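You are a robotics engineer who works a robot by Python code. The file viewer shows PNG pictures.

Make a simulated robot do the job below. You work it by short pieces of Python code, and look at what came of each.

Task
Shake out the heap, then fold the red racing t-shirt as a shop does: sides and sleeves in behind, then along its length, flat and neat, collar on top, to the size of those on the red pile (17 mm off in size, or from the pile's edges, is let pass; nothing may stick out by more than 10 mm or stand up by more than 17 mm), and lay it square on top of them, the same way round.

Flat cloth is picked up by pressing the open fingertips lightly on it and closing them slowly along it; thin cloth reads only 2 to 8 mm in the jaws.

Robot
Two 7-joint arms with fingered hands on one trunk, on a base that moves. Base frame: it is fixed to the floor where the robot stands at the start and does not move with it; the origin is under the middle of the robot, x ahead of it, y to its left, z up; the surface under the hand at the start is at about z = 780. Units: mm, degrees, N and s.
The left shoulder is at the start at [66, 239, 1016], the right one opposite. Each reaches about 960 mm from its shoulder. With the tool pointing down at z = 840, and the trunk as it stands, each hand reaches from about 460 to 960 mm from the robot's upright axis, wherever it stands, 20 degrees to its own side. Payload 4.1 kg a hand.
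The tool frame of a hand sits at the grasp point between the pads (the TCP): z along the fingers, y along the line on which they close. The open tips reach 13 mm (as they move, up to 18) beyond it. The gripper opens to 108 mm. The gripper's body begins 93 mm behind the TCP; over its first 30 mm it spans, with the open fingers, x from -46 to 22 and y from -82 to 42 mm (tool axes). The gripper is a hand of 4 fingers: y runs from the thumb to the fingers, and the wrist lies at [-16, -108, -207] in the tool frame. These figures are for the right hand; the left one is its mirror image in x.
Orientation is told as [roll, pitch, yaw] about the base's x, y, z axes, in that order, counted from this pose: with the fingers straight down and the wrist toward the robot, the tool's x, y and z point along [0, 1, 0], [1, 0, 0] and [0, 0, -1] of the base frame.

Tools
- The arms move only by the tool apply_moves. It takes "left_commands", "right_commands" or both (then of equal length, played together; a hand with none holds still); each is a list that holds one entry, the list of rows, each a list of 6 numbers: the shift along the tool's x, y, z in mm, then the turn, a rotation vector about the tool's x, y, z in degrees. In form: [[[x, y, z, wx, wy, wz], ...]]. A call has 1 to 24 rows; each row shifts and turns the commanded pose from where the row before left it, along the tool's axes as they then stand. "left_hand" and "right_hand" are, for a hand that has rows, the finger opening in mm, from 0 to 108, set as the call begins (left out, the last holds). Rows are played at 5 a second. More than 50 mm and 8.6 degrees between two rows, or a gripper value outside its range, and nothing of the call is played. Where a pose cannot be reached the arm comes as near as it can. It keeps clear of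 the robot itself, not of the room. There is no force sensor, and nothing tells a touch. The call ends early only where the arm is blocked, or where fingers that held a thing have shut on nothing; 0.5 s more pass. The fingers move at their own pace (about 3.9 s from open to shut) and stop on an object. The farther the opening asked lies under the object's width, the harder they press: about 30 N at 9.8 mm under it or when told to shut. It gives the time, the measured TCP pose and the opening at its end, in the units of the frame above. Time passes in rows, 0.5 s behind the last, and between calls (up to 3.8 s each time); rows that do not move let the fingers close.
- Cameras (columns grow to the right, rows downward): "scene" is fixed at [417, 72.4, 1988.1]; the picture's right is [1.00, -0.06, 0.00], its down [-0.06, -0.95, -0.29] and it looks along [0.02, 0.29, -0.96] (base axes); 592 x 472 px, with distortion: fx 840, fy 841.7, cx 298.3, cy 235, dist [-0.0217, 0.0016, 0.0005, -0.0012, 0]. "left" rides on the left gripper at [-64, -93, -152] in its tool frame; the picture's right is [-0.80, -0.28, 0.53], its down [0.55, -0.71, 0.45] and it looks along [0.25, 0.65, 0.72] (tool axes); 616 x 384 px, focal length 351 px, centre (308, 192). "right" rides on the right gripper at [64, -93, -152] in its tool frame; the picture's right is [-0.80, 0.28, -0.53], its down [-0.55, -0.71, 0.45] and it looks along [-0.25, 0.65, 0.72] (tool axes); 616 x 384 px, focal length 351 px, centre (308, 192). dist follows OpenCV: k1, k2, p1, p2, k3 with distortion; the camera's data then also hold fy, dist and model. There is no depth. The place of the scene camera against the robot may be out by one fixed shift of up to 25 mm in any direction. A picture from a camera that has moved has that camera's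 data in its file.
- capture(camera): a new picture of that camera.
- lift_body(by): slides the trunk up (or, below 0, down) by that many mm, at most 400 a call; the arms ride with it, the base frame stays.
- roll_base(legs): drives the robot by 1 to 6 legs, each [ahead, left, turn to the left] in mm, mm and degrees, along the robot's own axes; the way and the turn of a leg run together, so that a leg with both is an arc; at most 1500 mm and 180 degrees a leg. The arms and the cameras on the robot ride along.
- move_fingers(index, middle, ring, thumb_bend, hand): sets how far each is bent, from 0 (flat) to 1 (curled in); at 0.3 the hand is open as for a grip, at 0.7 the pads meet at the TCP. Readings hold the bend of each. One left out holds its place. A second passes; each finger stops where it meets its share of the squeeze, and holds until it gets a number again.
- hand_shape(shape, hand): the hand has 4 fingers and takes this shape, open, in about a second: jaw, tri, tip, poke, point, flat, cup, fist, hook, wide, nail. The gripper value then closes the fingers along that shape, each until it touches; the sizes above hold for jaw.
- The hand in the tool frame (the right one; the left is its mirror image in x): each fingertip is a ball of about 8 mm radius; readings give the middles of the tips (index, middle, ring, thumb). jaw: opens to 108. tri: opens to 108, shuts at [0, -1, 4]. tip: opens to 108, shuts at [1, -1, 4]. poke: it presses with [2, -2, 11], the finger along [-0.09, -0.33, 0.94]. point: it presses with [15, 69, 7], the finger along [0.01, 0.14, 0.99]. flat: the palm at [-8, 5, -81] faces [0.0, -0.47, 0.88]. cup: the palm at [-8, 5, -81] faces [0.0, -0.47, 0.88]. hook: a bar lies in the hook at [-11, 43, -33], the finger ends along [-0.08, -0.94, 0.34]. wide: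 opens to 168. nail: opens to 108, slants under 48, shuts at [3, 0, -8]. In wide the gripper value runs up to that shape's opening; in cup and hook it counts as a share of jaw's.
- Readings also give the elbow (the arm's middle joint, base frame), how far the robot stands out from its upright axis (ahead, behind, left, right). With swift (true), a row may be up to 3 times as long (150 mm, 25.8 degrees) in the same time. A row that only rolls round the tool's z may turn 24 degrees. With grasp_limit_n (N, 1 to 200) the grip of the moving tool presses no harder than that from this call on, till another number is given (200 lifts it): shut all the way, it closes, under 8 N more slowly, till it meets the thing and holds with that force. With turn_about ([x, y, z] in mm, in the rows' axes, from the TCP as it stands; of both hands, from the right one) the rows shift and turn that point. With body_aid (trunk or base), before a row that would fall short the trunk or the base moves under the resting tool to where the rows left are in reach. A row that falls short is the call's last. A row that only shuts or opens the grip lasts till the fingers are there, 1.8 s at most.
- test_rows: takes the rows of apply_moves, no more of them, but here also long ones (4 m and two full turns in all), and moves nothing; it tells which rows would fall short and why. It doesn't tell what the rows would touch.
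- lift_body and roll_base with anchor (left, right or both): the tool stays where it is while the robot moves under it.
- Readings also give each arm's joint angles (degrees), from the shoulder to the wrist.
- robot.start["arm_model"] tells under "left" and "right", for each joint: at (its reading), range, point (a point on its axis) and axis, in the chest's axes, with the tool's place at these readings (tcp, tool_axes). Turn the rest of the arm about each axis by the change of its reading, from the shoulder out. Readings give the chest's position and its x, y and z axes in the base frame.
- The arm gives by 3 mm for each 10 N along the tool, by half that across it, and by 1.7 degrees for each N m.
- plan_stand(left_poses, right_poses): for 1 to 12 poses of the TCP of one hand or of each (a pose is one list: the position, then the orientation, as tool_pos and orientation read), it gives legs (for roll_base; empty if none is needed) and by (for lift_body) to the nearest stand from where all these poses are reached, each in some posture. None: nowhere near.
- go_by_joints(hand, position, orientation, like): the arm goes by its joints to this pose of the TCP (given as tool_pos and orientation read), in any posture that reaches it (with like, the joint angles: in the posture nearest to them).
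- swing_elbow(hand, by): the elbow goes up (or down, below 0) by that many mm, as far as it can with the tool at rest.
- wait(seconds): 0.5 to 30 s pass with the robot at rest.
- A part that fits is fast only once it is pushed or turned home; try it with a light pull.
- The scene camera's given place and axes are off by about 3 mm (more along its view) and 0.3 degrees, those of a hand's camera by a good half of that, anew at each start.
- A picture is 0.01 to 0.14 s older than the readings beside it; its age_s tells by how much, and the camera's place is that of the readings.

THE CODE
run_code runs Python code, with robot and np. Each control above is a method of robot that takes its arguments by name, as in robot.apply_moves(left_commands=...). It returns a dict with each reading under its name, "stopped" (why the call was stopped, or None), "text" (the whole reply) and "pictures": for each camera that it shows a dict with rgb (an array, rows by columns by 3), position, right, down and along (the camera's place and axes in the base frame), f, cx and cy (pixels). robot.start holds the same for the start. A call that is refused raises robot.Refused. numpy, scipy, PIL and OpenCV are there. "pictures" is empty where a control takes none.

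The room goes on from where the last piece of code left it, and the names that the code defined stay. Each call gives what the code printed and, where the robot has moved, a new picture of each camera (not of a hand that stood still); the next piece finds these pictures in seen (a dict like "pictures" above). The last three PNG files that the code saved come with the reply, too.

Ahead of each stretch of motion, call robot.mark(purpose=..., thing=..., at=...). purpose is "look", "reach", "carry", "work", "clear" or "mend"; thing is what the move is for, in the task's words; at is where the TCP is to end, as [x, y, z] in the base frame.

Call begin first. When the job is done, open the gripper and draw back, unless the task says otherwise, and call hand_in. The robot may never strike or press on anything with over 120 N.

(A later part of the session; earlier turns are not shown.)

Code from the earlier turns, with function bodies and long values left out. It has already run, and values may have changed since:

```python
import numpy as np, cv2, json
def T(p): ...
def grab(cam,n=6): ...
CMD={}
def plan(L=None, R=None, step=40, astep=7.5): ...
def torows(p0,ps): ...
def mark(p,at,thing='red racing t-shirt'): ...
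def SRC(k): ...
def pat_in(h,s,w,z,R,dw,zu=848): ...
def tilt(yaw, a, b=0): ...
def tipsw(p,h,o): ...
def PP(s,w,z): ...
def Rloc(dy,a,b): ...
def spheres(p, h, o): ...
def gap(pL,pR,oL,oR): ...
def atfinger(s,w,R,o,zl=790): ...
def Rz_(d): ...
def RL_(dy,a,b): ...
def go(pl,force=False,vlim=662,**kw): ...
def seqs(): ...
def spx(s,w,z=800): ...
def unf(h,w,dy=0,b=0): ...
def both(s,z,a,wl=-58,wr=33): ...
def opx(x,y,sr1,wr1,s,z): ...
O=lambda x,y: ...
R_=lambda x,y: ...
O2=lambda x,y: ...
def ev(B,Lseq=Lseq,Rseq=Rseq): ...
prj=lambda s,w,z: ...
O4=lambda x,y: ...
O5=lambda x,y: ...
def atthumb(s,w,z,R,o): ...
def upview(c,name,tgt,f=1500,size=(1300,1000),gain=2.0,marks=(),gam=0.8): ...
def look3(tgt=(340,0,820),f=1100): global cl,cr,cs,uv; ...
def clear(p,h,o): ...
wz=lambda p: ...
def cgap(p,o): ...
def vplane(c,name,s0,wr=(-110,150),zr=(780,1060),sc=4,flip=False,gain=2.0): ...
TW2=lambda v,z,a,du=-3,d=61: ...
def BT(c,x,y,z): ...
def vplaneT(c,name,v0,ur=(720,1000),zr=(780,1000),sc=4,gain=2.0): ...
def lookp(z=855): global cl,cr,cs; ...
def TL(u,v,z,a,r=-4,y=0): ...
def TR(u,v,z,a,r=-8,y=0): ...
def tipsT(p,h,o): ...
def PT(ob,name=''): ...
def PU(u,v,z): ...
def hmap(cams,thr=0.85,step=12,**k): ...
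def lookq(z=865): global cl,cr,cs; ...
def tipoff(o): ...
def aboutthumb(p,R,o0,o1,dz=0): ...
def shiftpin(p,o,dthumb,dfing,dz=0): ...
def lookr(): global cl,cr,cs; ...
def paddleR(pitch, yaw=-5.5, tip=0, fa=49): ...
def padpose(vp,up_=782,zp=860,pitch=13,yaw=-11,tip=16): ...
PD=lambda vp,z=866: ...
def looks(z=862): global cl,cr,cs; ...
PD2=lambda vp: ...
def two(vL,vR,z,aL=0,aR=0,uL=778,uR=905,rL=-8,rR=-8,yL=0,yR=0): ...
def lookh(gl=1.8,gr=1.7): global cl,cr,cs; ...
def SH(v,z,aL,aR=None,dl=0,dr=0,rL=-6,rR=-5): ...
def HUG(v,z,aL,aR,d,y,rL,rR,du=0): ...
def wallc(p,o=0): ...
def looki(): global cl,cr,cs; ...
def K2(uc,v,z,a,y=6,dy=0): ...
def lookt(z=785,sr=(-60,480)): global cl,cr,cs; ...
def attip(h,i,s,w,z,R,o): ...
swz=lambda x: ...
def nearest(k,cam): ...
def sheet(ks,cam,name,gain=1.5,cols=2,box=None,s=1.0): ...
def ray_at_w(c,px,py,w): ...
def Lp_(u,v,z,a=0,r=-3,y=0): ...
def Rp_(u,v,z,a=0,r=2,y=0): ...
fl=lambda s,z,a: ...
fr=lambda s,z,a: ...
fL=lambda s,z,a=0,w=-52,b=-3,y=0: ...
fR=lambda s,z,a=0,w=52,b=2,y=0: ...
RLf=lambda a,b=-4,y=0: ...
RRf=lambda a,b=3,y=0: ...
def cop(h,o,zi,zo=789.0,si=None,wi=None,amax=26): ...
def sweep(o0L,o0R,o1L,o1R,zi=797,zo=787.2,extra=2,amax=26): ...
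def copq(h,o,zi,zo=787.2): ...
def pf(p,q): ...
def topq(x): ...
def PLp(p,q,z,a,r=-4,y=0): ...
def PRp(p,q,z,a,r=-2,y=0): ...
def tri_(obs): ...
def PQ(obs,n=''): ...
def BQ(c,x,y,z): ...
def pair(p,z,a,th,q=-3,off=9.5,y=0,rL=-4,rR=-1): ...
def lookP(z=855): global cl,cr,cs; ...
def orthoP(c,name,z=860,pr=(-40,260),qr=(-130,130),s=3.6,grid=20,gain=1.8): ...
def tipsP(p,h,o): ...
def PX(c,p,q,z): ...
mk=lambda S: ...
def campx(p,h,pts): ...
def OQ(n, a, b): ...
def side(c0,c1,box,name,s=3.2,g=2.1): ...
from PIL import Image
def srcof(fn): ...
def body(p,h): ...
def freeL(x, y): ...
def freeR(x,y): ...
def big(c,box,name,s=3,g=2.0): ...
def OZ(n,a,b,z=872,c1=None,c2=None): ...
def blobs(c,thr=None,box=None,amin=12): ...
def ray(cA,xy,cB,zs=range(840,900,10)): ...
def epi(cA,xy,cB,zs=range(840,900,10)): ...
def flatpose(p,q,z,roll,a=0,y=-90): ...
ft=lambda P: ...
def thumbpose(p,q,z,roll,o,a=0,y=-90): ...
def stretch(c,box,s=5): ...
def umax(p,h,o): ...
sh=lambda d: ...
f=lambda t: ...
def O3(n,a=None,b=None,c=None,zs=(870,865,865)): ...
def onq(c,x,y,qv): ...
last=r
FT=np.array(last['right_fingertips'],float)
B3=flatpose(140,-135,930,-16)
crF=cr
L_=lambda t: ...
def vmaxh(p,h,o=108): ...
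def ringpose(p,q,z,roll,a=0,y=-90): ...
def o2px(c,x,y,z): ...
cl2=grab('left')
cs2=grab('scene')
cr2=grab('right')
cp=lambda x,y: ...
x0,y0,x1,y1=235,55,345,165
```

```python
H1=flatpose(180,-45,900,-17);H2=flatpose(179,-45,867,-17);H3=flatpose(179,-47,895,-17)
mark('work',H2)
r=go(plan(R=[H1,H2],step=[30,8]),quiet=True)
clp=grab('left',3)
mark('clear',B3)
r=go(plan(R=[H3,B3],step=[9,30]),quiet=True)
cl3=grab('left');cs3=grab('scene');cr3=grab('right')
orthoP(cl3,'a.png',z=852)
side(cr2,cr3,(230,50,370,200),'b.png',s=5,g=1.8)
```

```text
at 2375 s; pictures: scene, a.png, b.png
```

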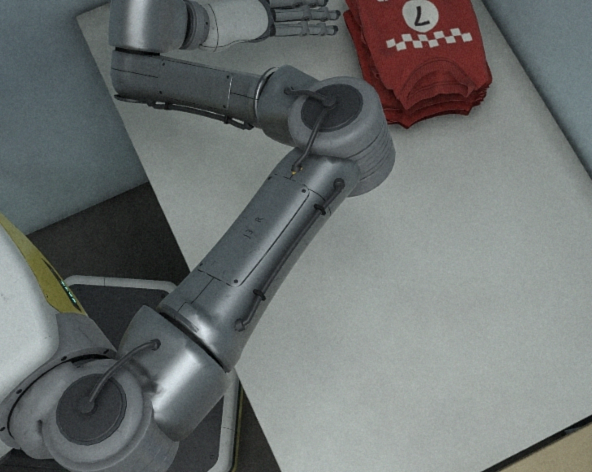

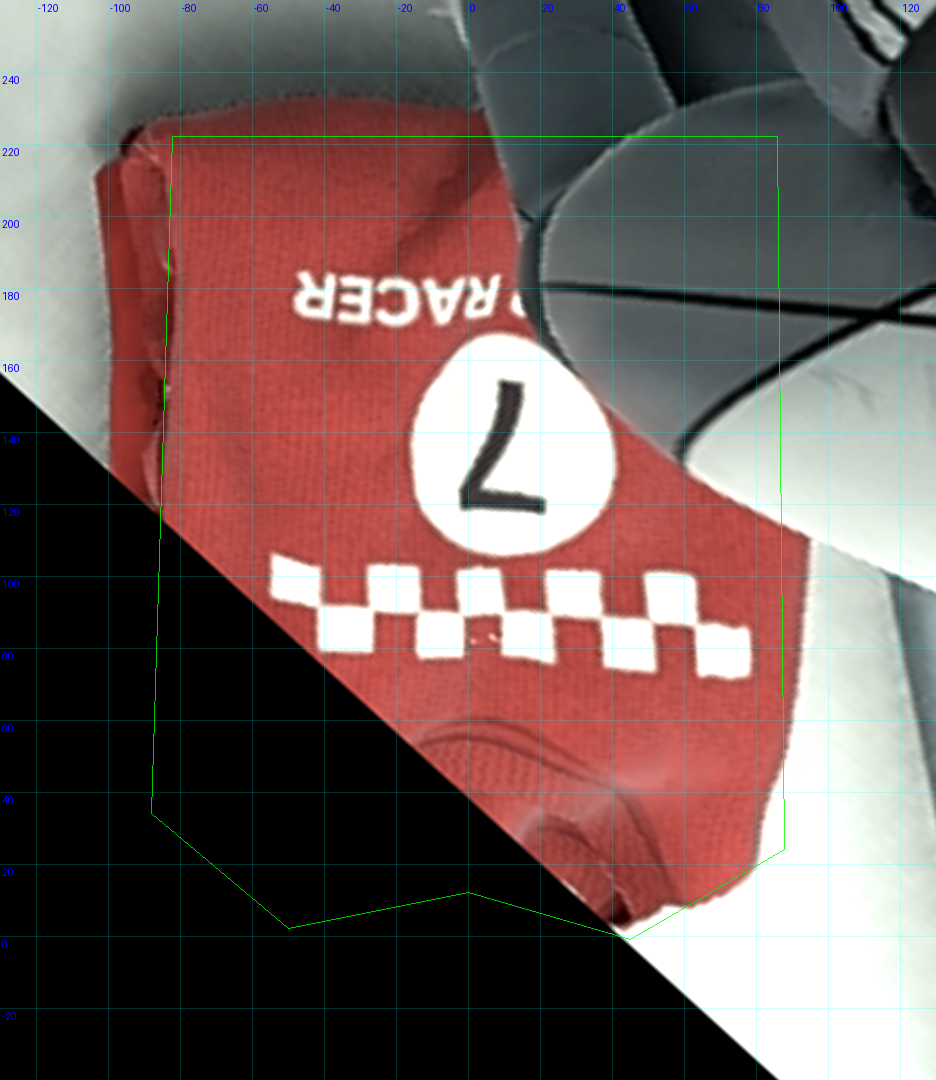

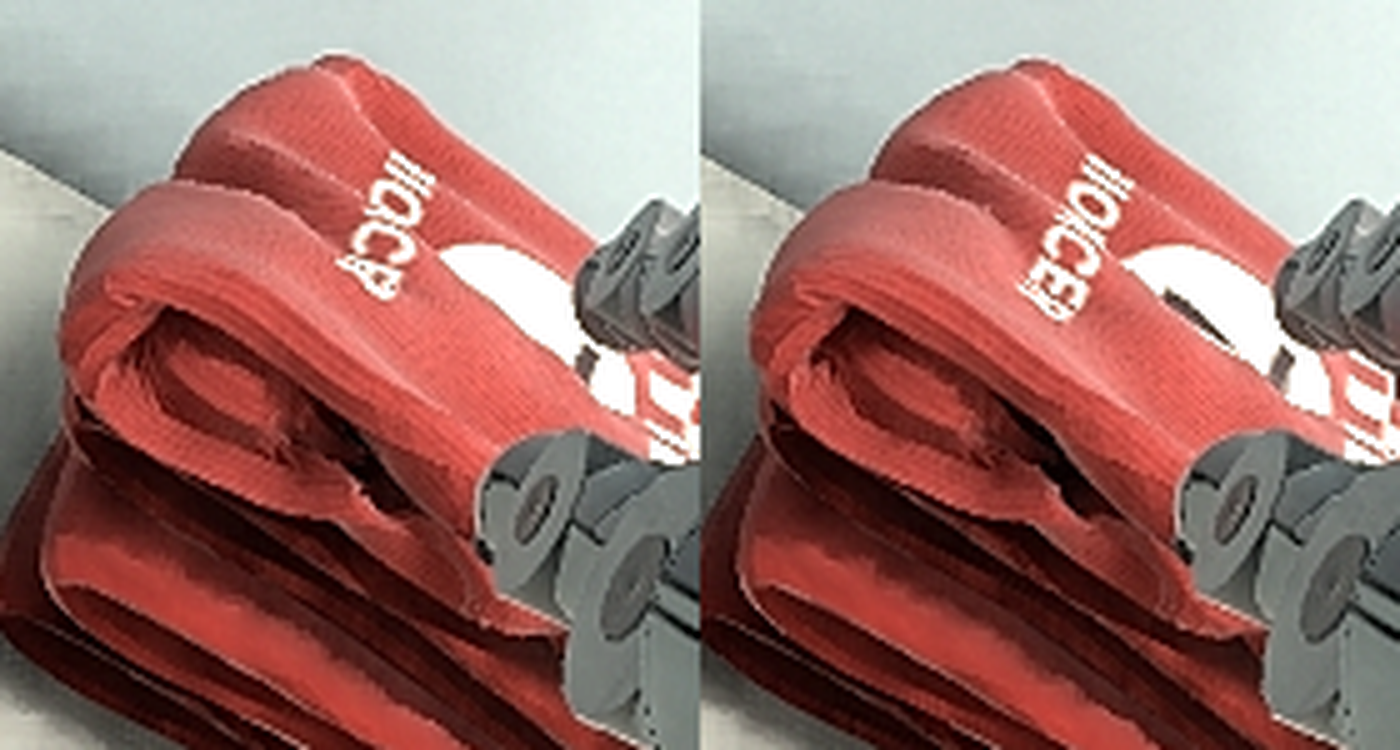

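```python
cl4=grab('left',10);cs4=grab('scene',10)
side(cl2,cl4,(150,0,240,70),'a.png',s=8,g=1.8)
side(cs2,cs4,(375,0,495,130),'b.png',s=6,g=1.8)
cp=lambda x,y:(230+(x-700)/5-0.4,50+y/5-0.4)
for (x,y) in [(870,182),(930,190),(990,215),(1000,300),(1070,370),(1140,410)]:
    print((x,y),[tuple(float(v) for v in onq(cr3,*cp(x,y),q)) for q in (-65,-45,-30)])
PQ([(cl3,*o2px(cl3,296,318,852)),(cr3,*cp(1062,320))],'R top')
PQ([(cl3,*o2px(cl3,298,272,852)),(cr3,*cp(1018,290))],'R foot')
```

```text
(870, 182) [(222.1, -65.0, 879.0), (222.9, -45.0, 871.0), (223.6, -30.0, 864.5)]
(930, 190) [(212.4, -65.0, 884.0), (212.7, -45.0, 876.5), (212.9, -30.0, 870.5)]
(990, 215) [(201.2, -65.0, 886.5), (200.7, -45.0, 879.0), (200.3, -30.0, 873.0)]
(1000, 300) [(191.3, -65.0, 874.0), (190.2, -45.0, 865.5), (189.4, -30.0, 859.5)]
(1070, 370) [(173.4, -65.0, 870.5), (171.0, -45.0, 861.5), (169.3, -30.0, 855.0)]
(1140, 410) [(158.2, -65.0, 871.5), (154.9, -45.0, 863.0), (152.5, -30.0, 856.5)]
R top [178.7, -53.2, 872.9] [[0.1, 0.1], [0.2, 0.0]]
R foot [189.6, -52.4, 872.3] [[-0.5, -0.5], [-0.8, -0.3]]
at 2375 s; pictures: a.png, b.png
```

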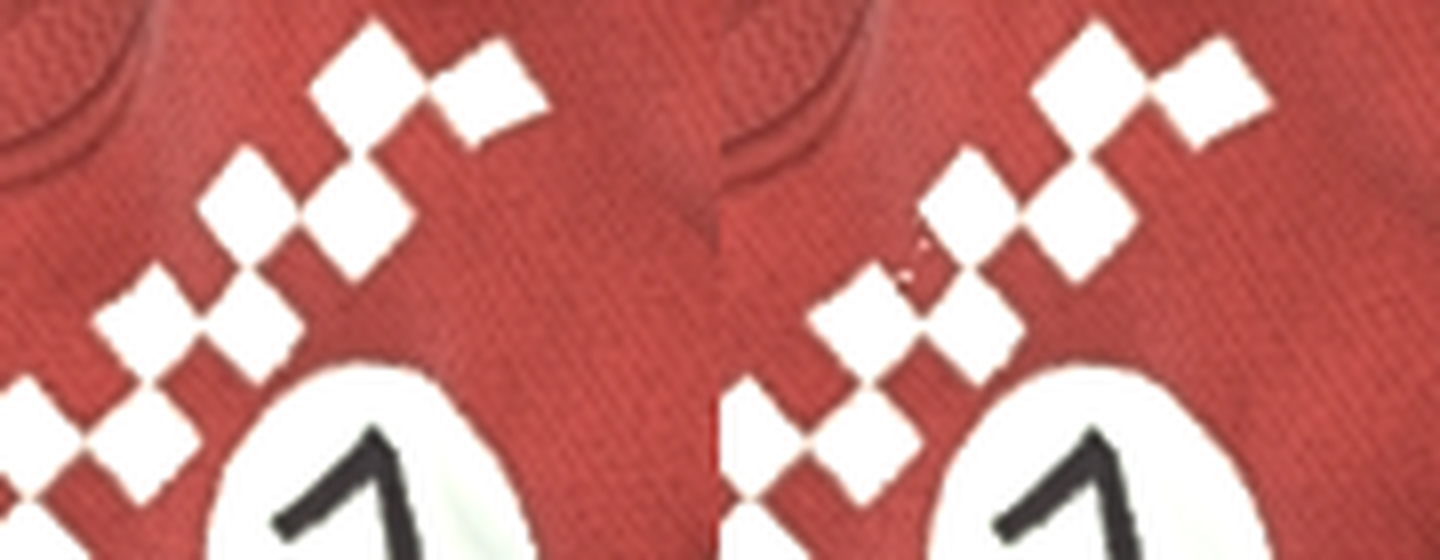

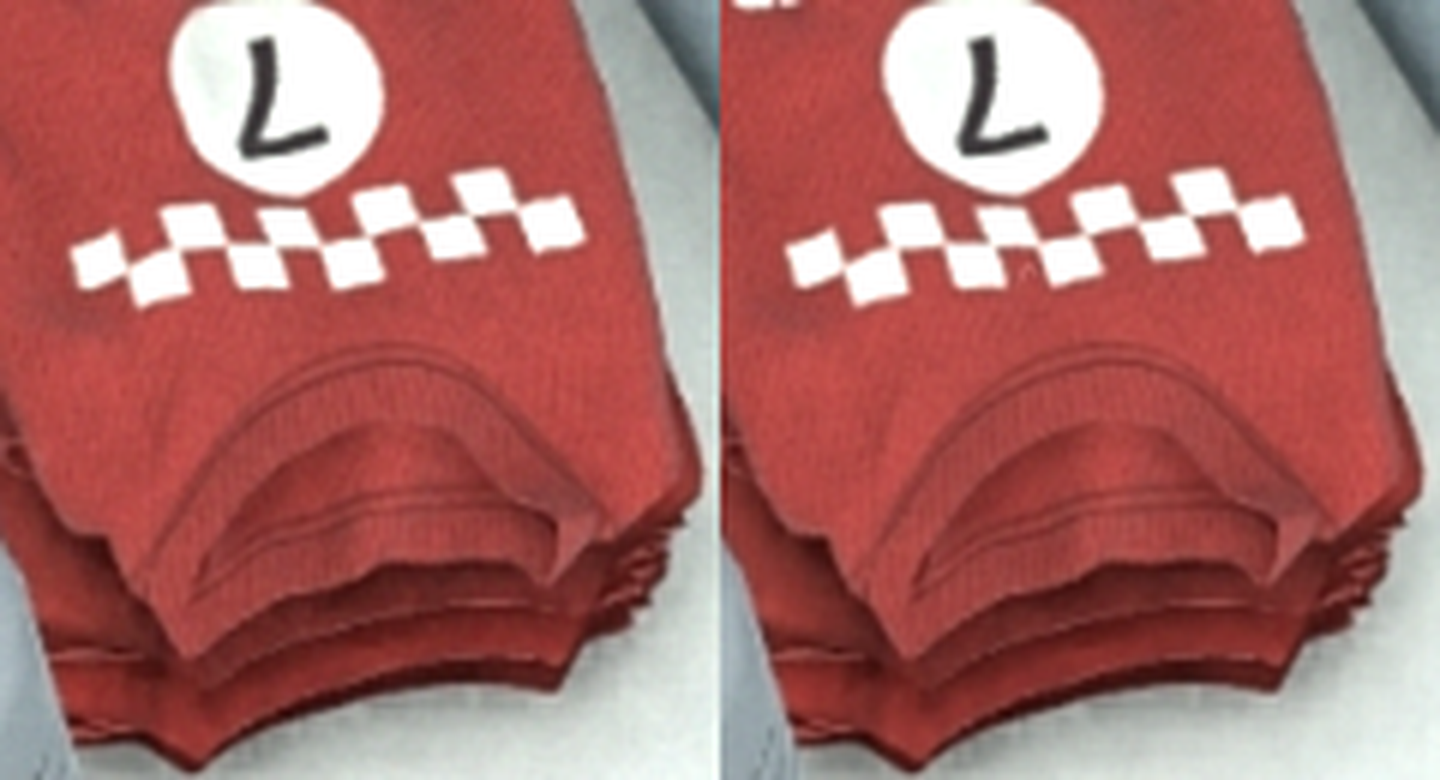

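```python
PL=CMD['left']
print('left tcp',T(PL[0]),'thumb open',T(PL[0]+PL[1]@np.array([7,-70,12.])),'fingers',T(PL[0]+PL[1]@np.array([0,78,12.])),'elbow',T(last['left_elbow']))
E=flatpose(115,-195,1030,-16)
print(topq(E[0]),body(E,'right'),tipsP(E,'right',108))
print(robot.test_rows(right_commands=[torows(CMD['right'],[E])])['text'])
print(srcof('play'))
```

```text
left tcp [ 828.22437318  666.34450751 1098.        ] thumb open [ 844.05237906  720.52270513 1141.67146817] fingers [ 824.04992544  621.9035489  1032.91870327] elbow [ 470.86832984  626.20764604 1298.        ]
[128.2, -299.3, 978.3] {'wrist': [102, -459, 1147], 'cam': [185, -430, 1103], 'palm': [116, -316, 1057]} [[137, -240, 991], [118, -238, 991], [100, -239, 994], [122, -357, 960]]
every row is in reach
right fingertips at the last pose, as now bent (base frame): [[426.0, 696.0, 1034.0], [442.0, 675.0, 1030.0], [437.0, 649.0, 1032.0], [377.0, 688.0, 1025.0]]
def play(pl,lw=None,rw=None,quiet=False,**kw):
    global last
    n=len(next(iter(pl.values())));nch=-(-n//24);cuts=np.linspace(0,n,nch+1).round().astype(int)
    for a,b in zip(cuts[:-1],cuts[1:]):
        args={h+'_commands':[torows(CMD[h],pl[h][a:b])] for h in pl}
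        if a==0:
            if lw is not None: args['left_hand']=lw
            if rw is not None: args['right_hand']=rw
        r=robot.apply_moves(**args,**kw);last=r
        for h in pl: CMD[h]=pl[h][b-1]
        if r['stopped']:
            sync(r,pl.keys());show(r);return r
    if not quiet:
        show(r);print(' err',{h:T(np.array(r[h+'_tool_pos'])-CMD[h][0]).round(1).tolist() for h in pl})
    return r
at 2375 s; pictures: scene
```

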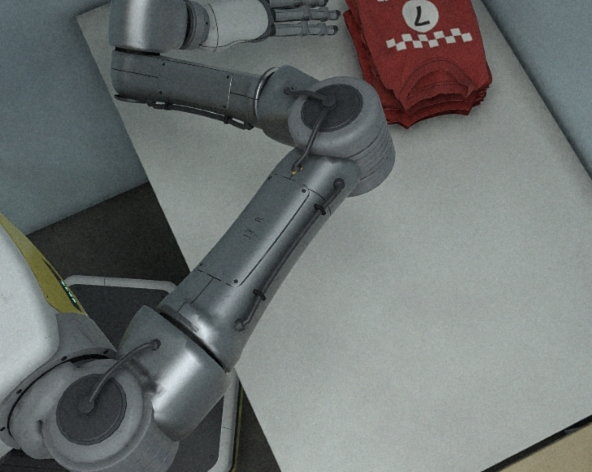

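```python
mark('clear',E)
r=go(plan(R=[E],step=35),quiet=True)
r=robot.hand_shape(shape='jaw',hand='right');last=r
print(r['stopped'],r['right_gripper_width'],r['left_gripper_width'])
cl5=grab('left');cs5=grab('scene');cr5=grab('right')
orthoP(cl5,'a.png',z=852)
orthoP(cs5,'b.png',z=856)
Image.fromarray(np.clip(cr5['rgb']*1.6,0,255).astype(np.uint8)).resize((1232,768),Image.LANCZOS).save('c.png')
```

```text
None 104.0 39.2
at 2377 s; pictures: scene, right, a.png, b.png, c.png
```

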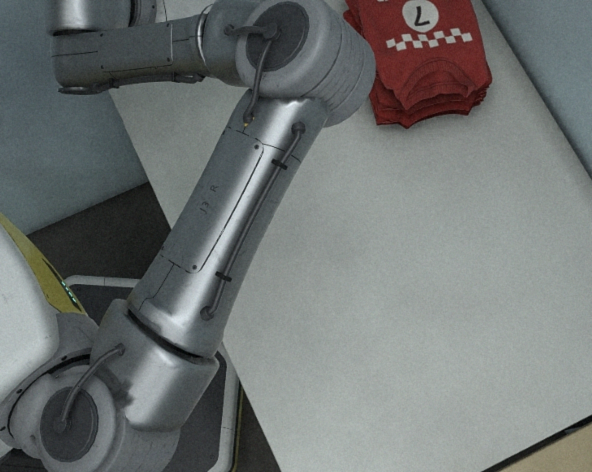

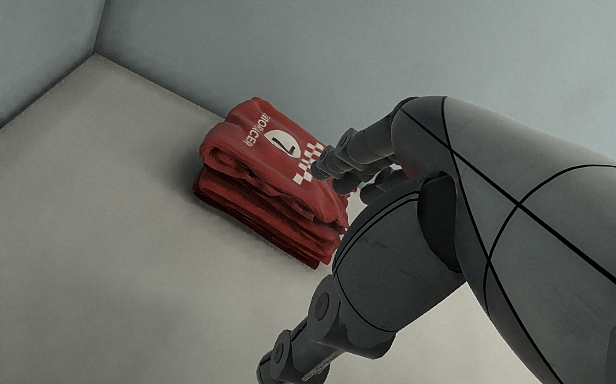

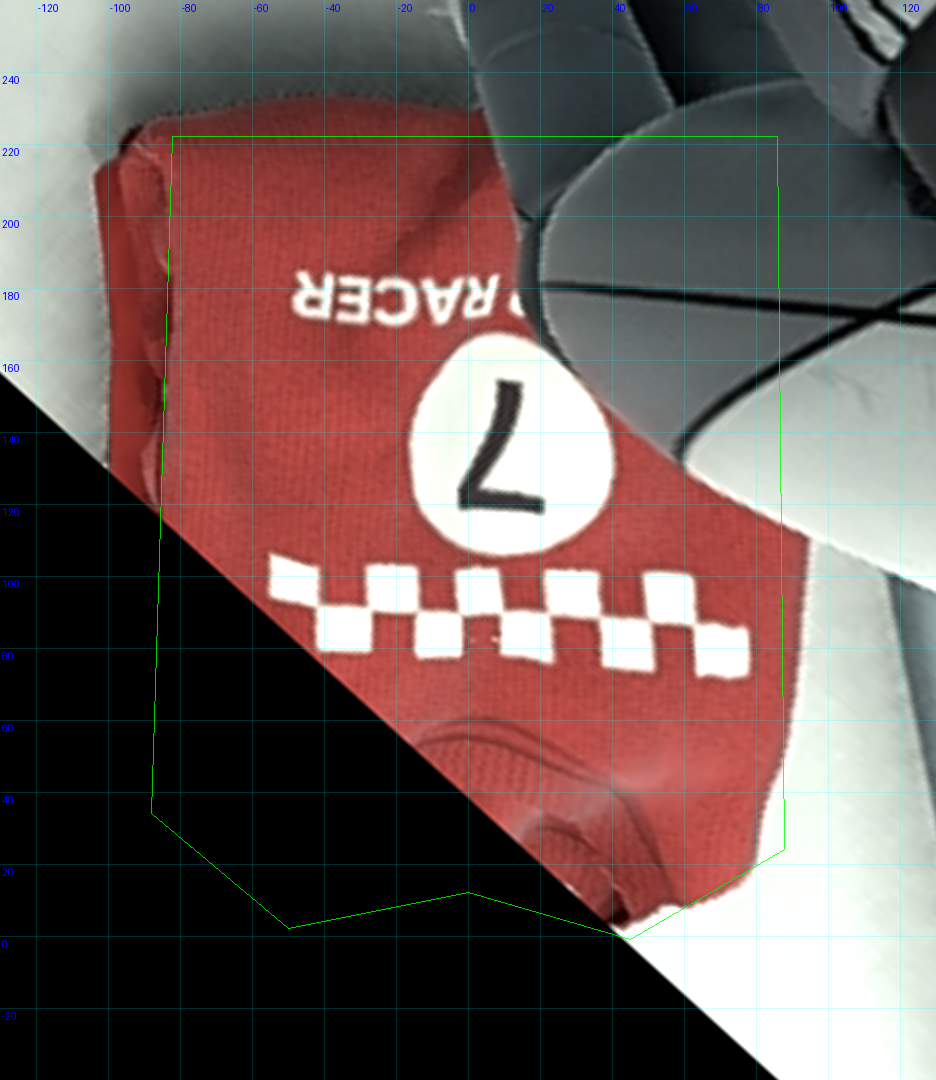

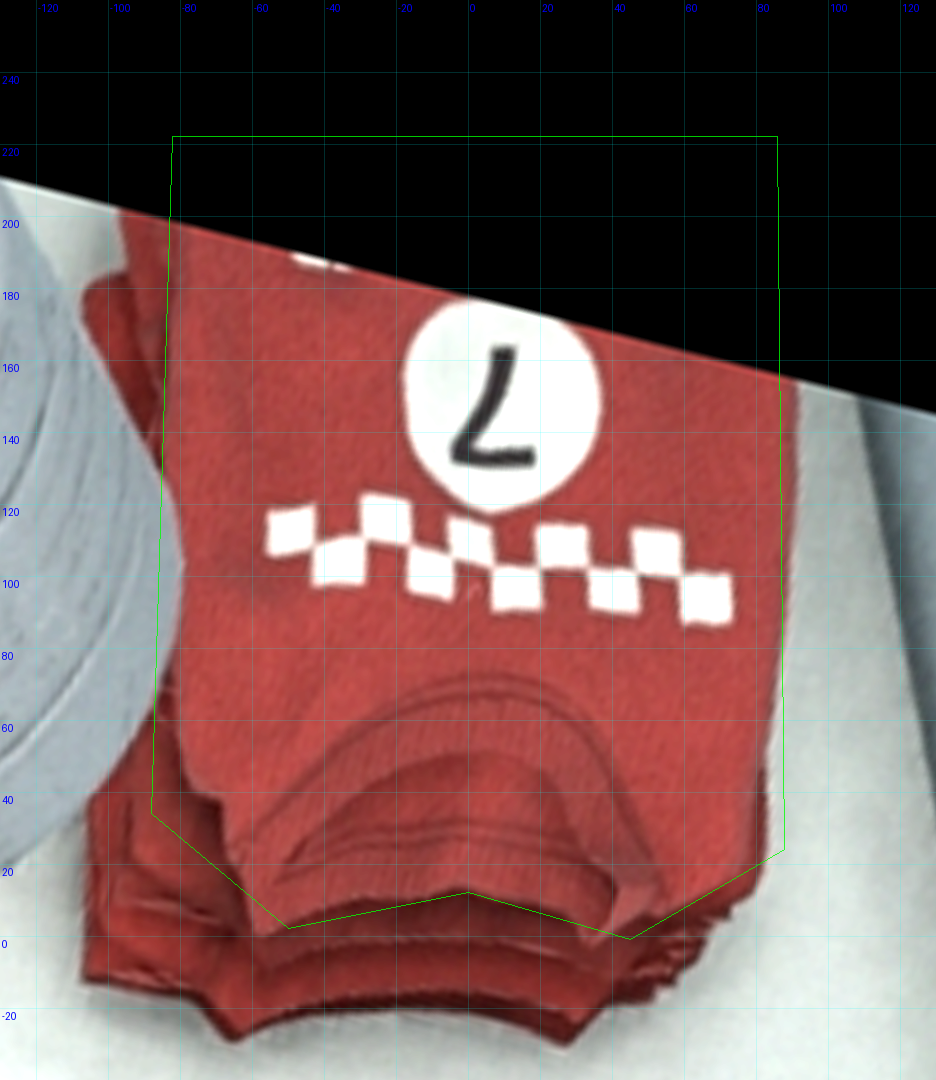

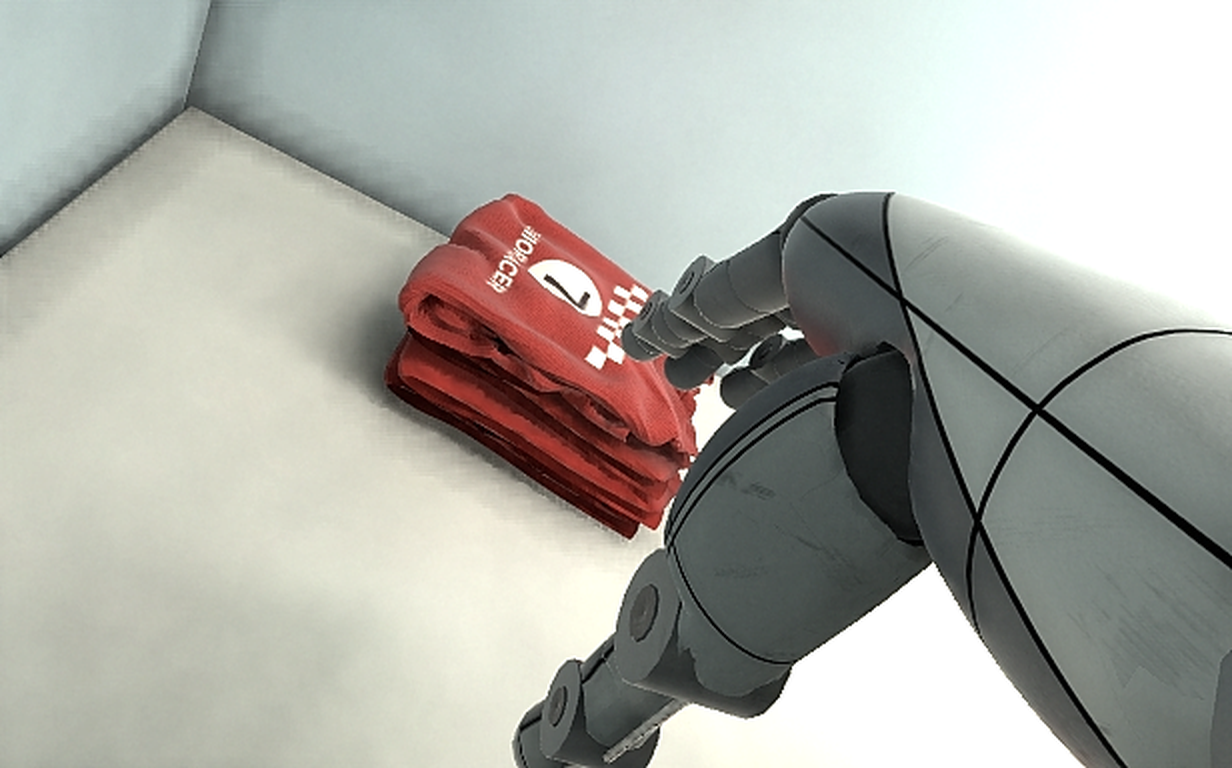

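Request:
hand_in()

```text
Handed in.
```

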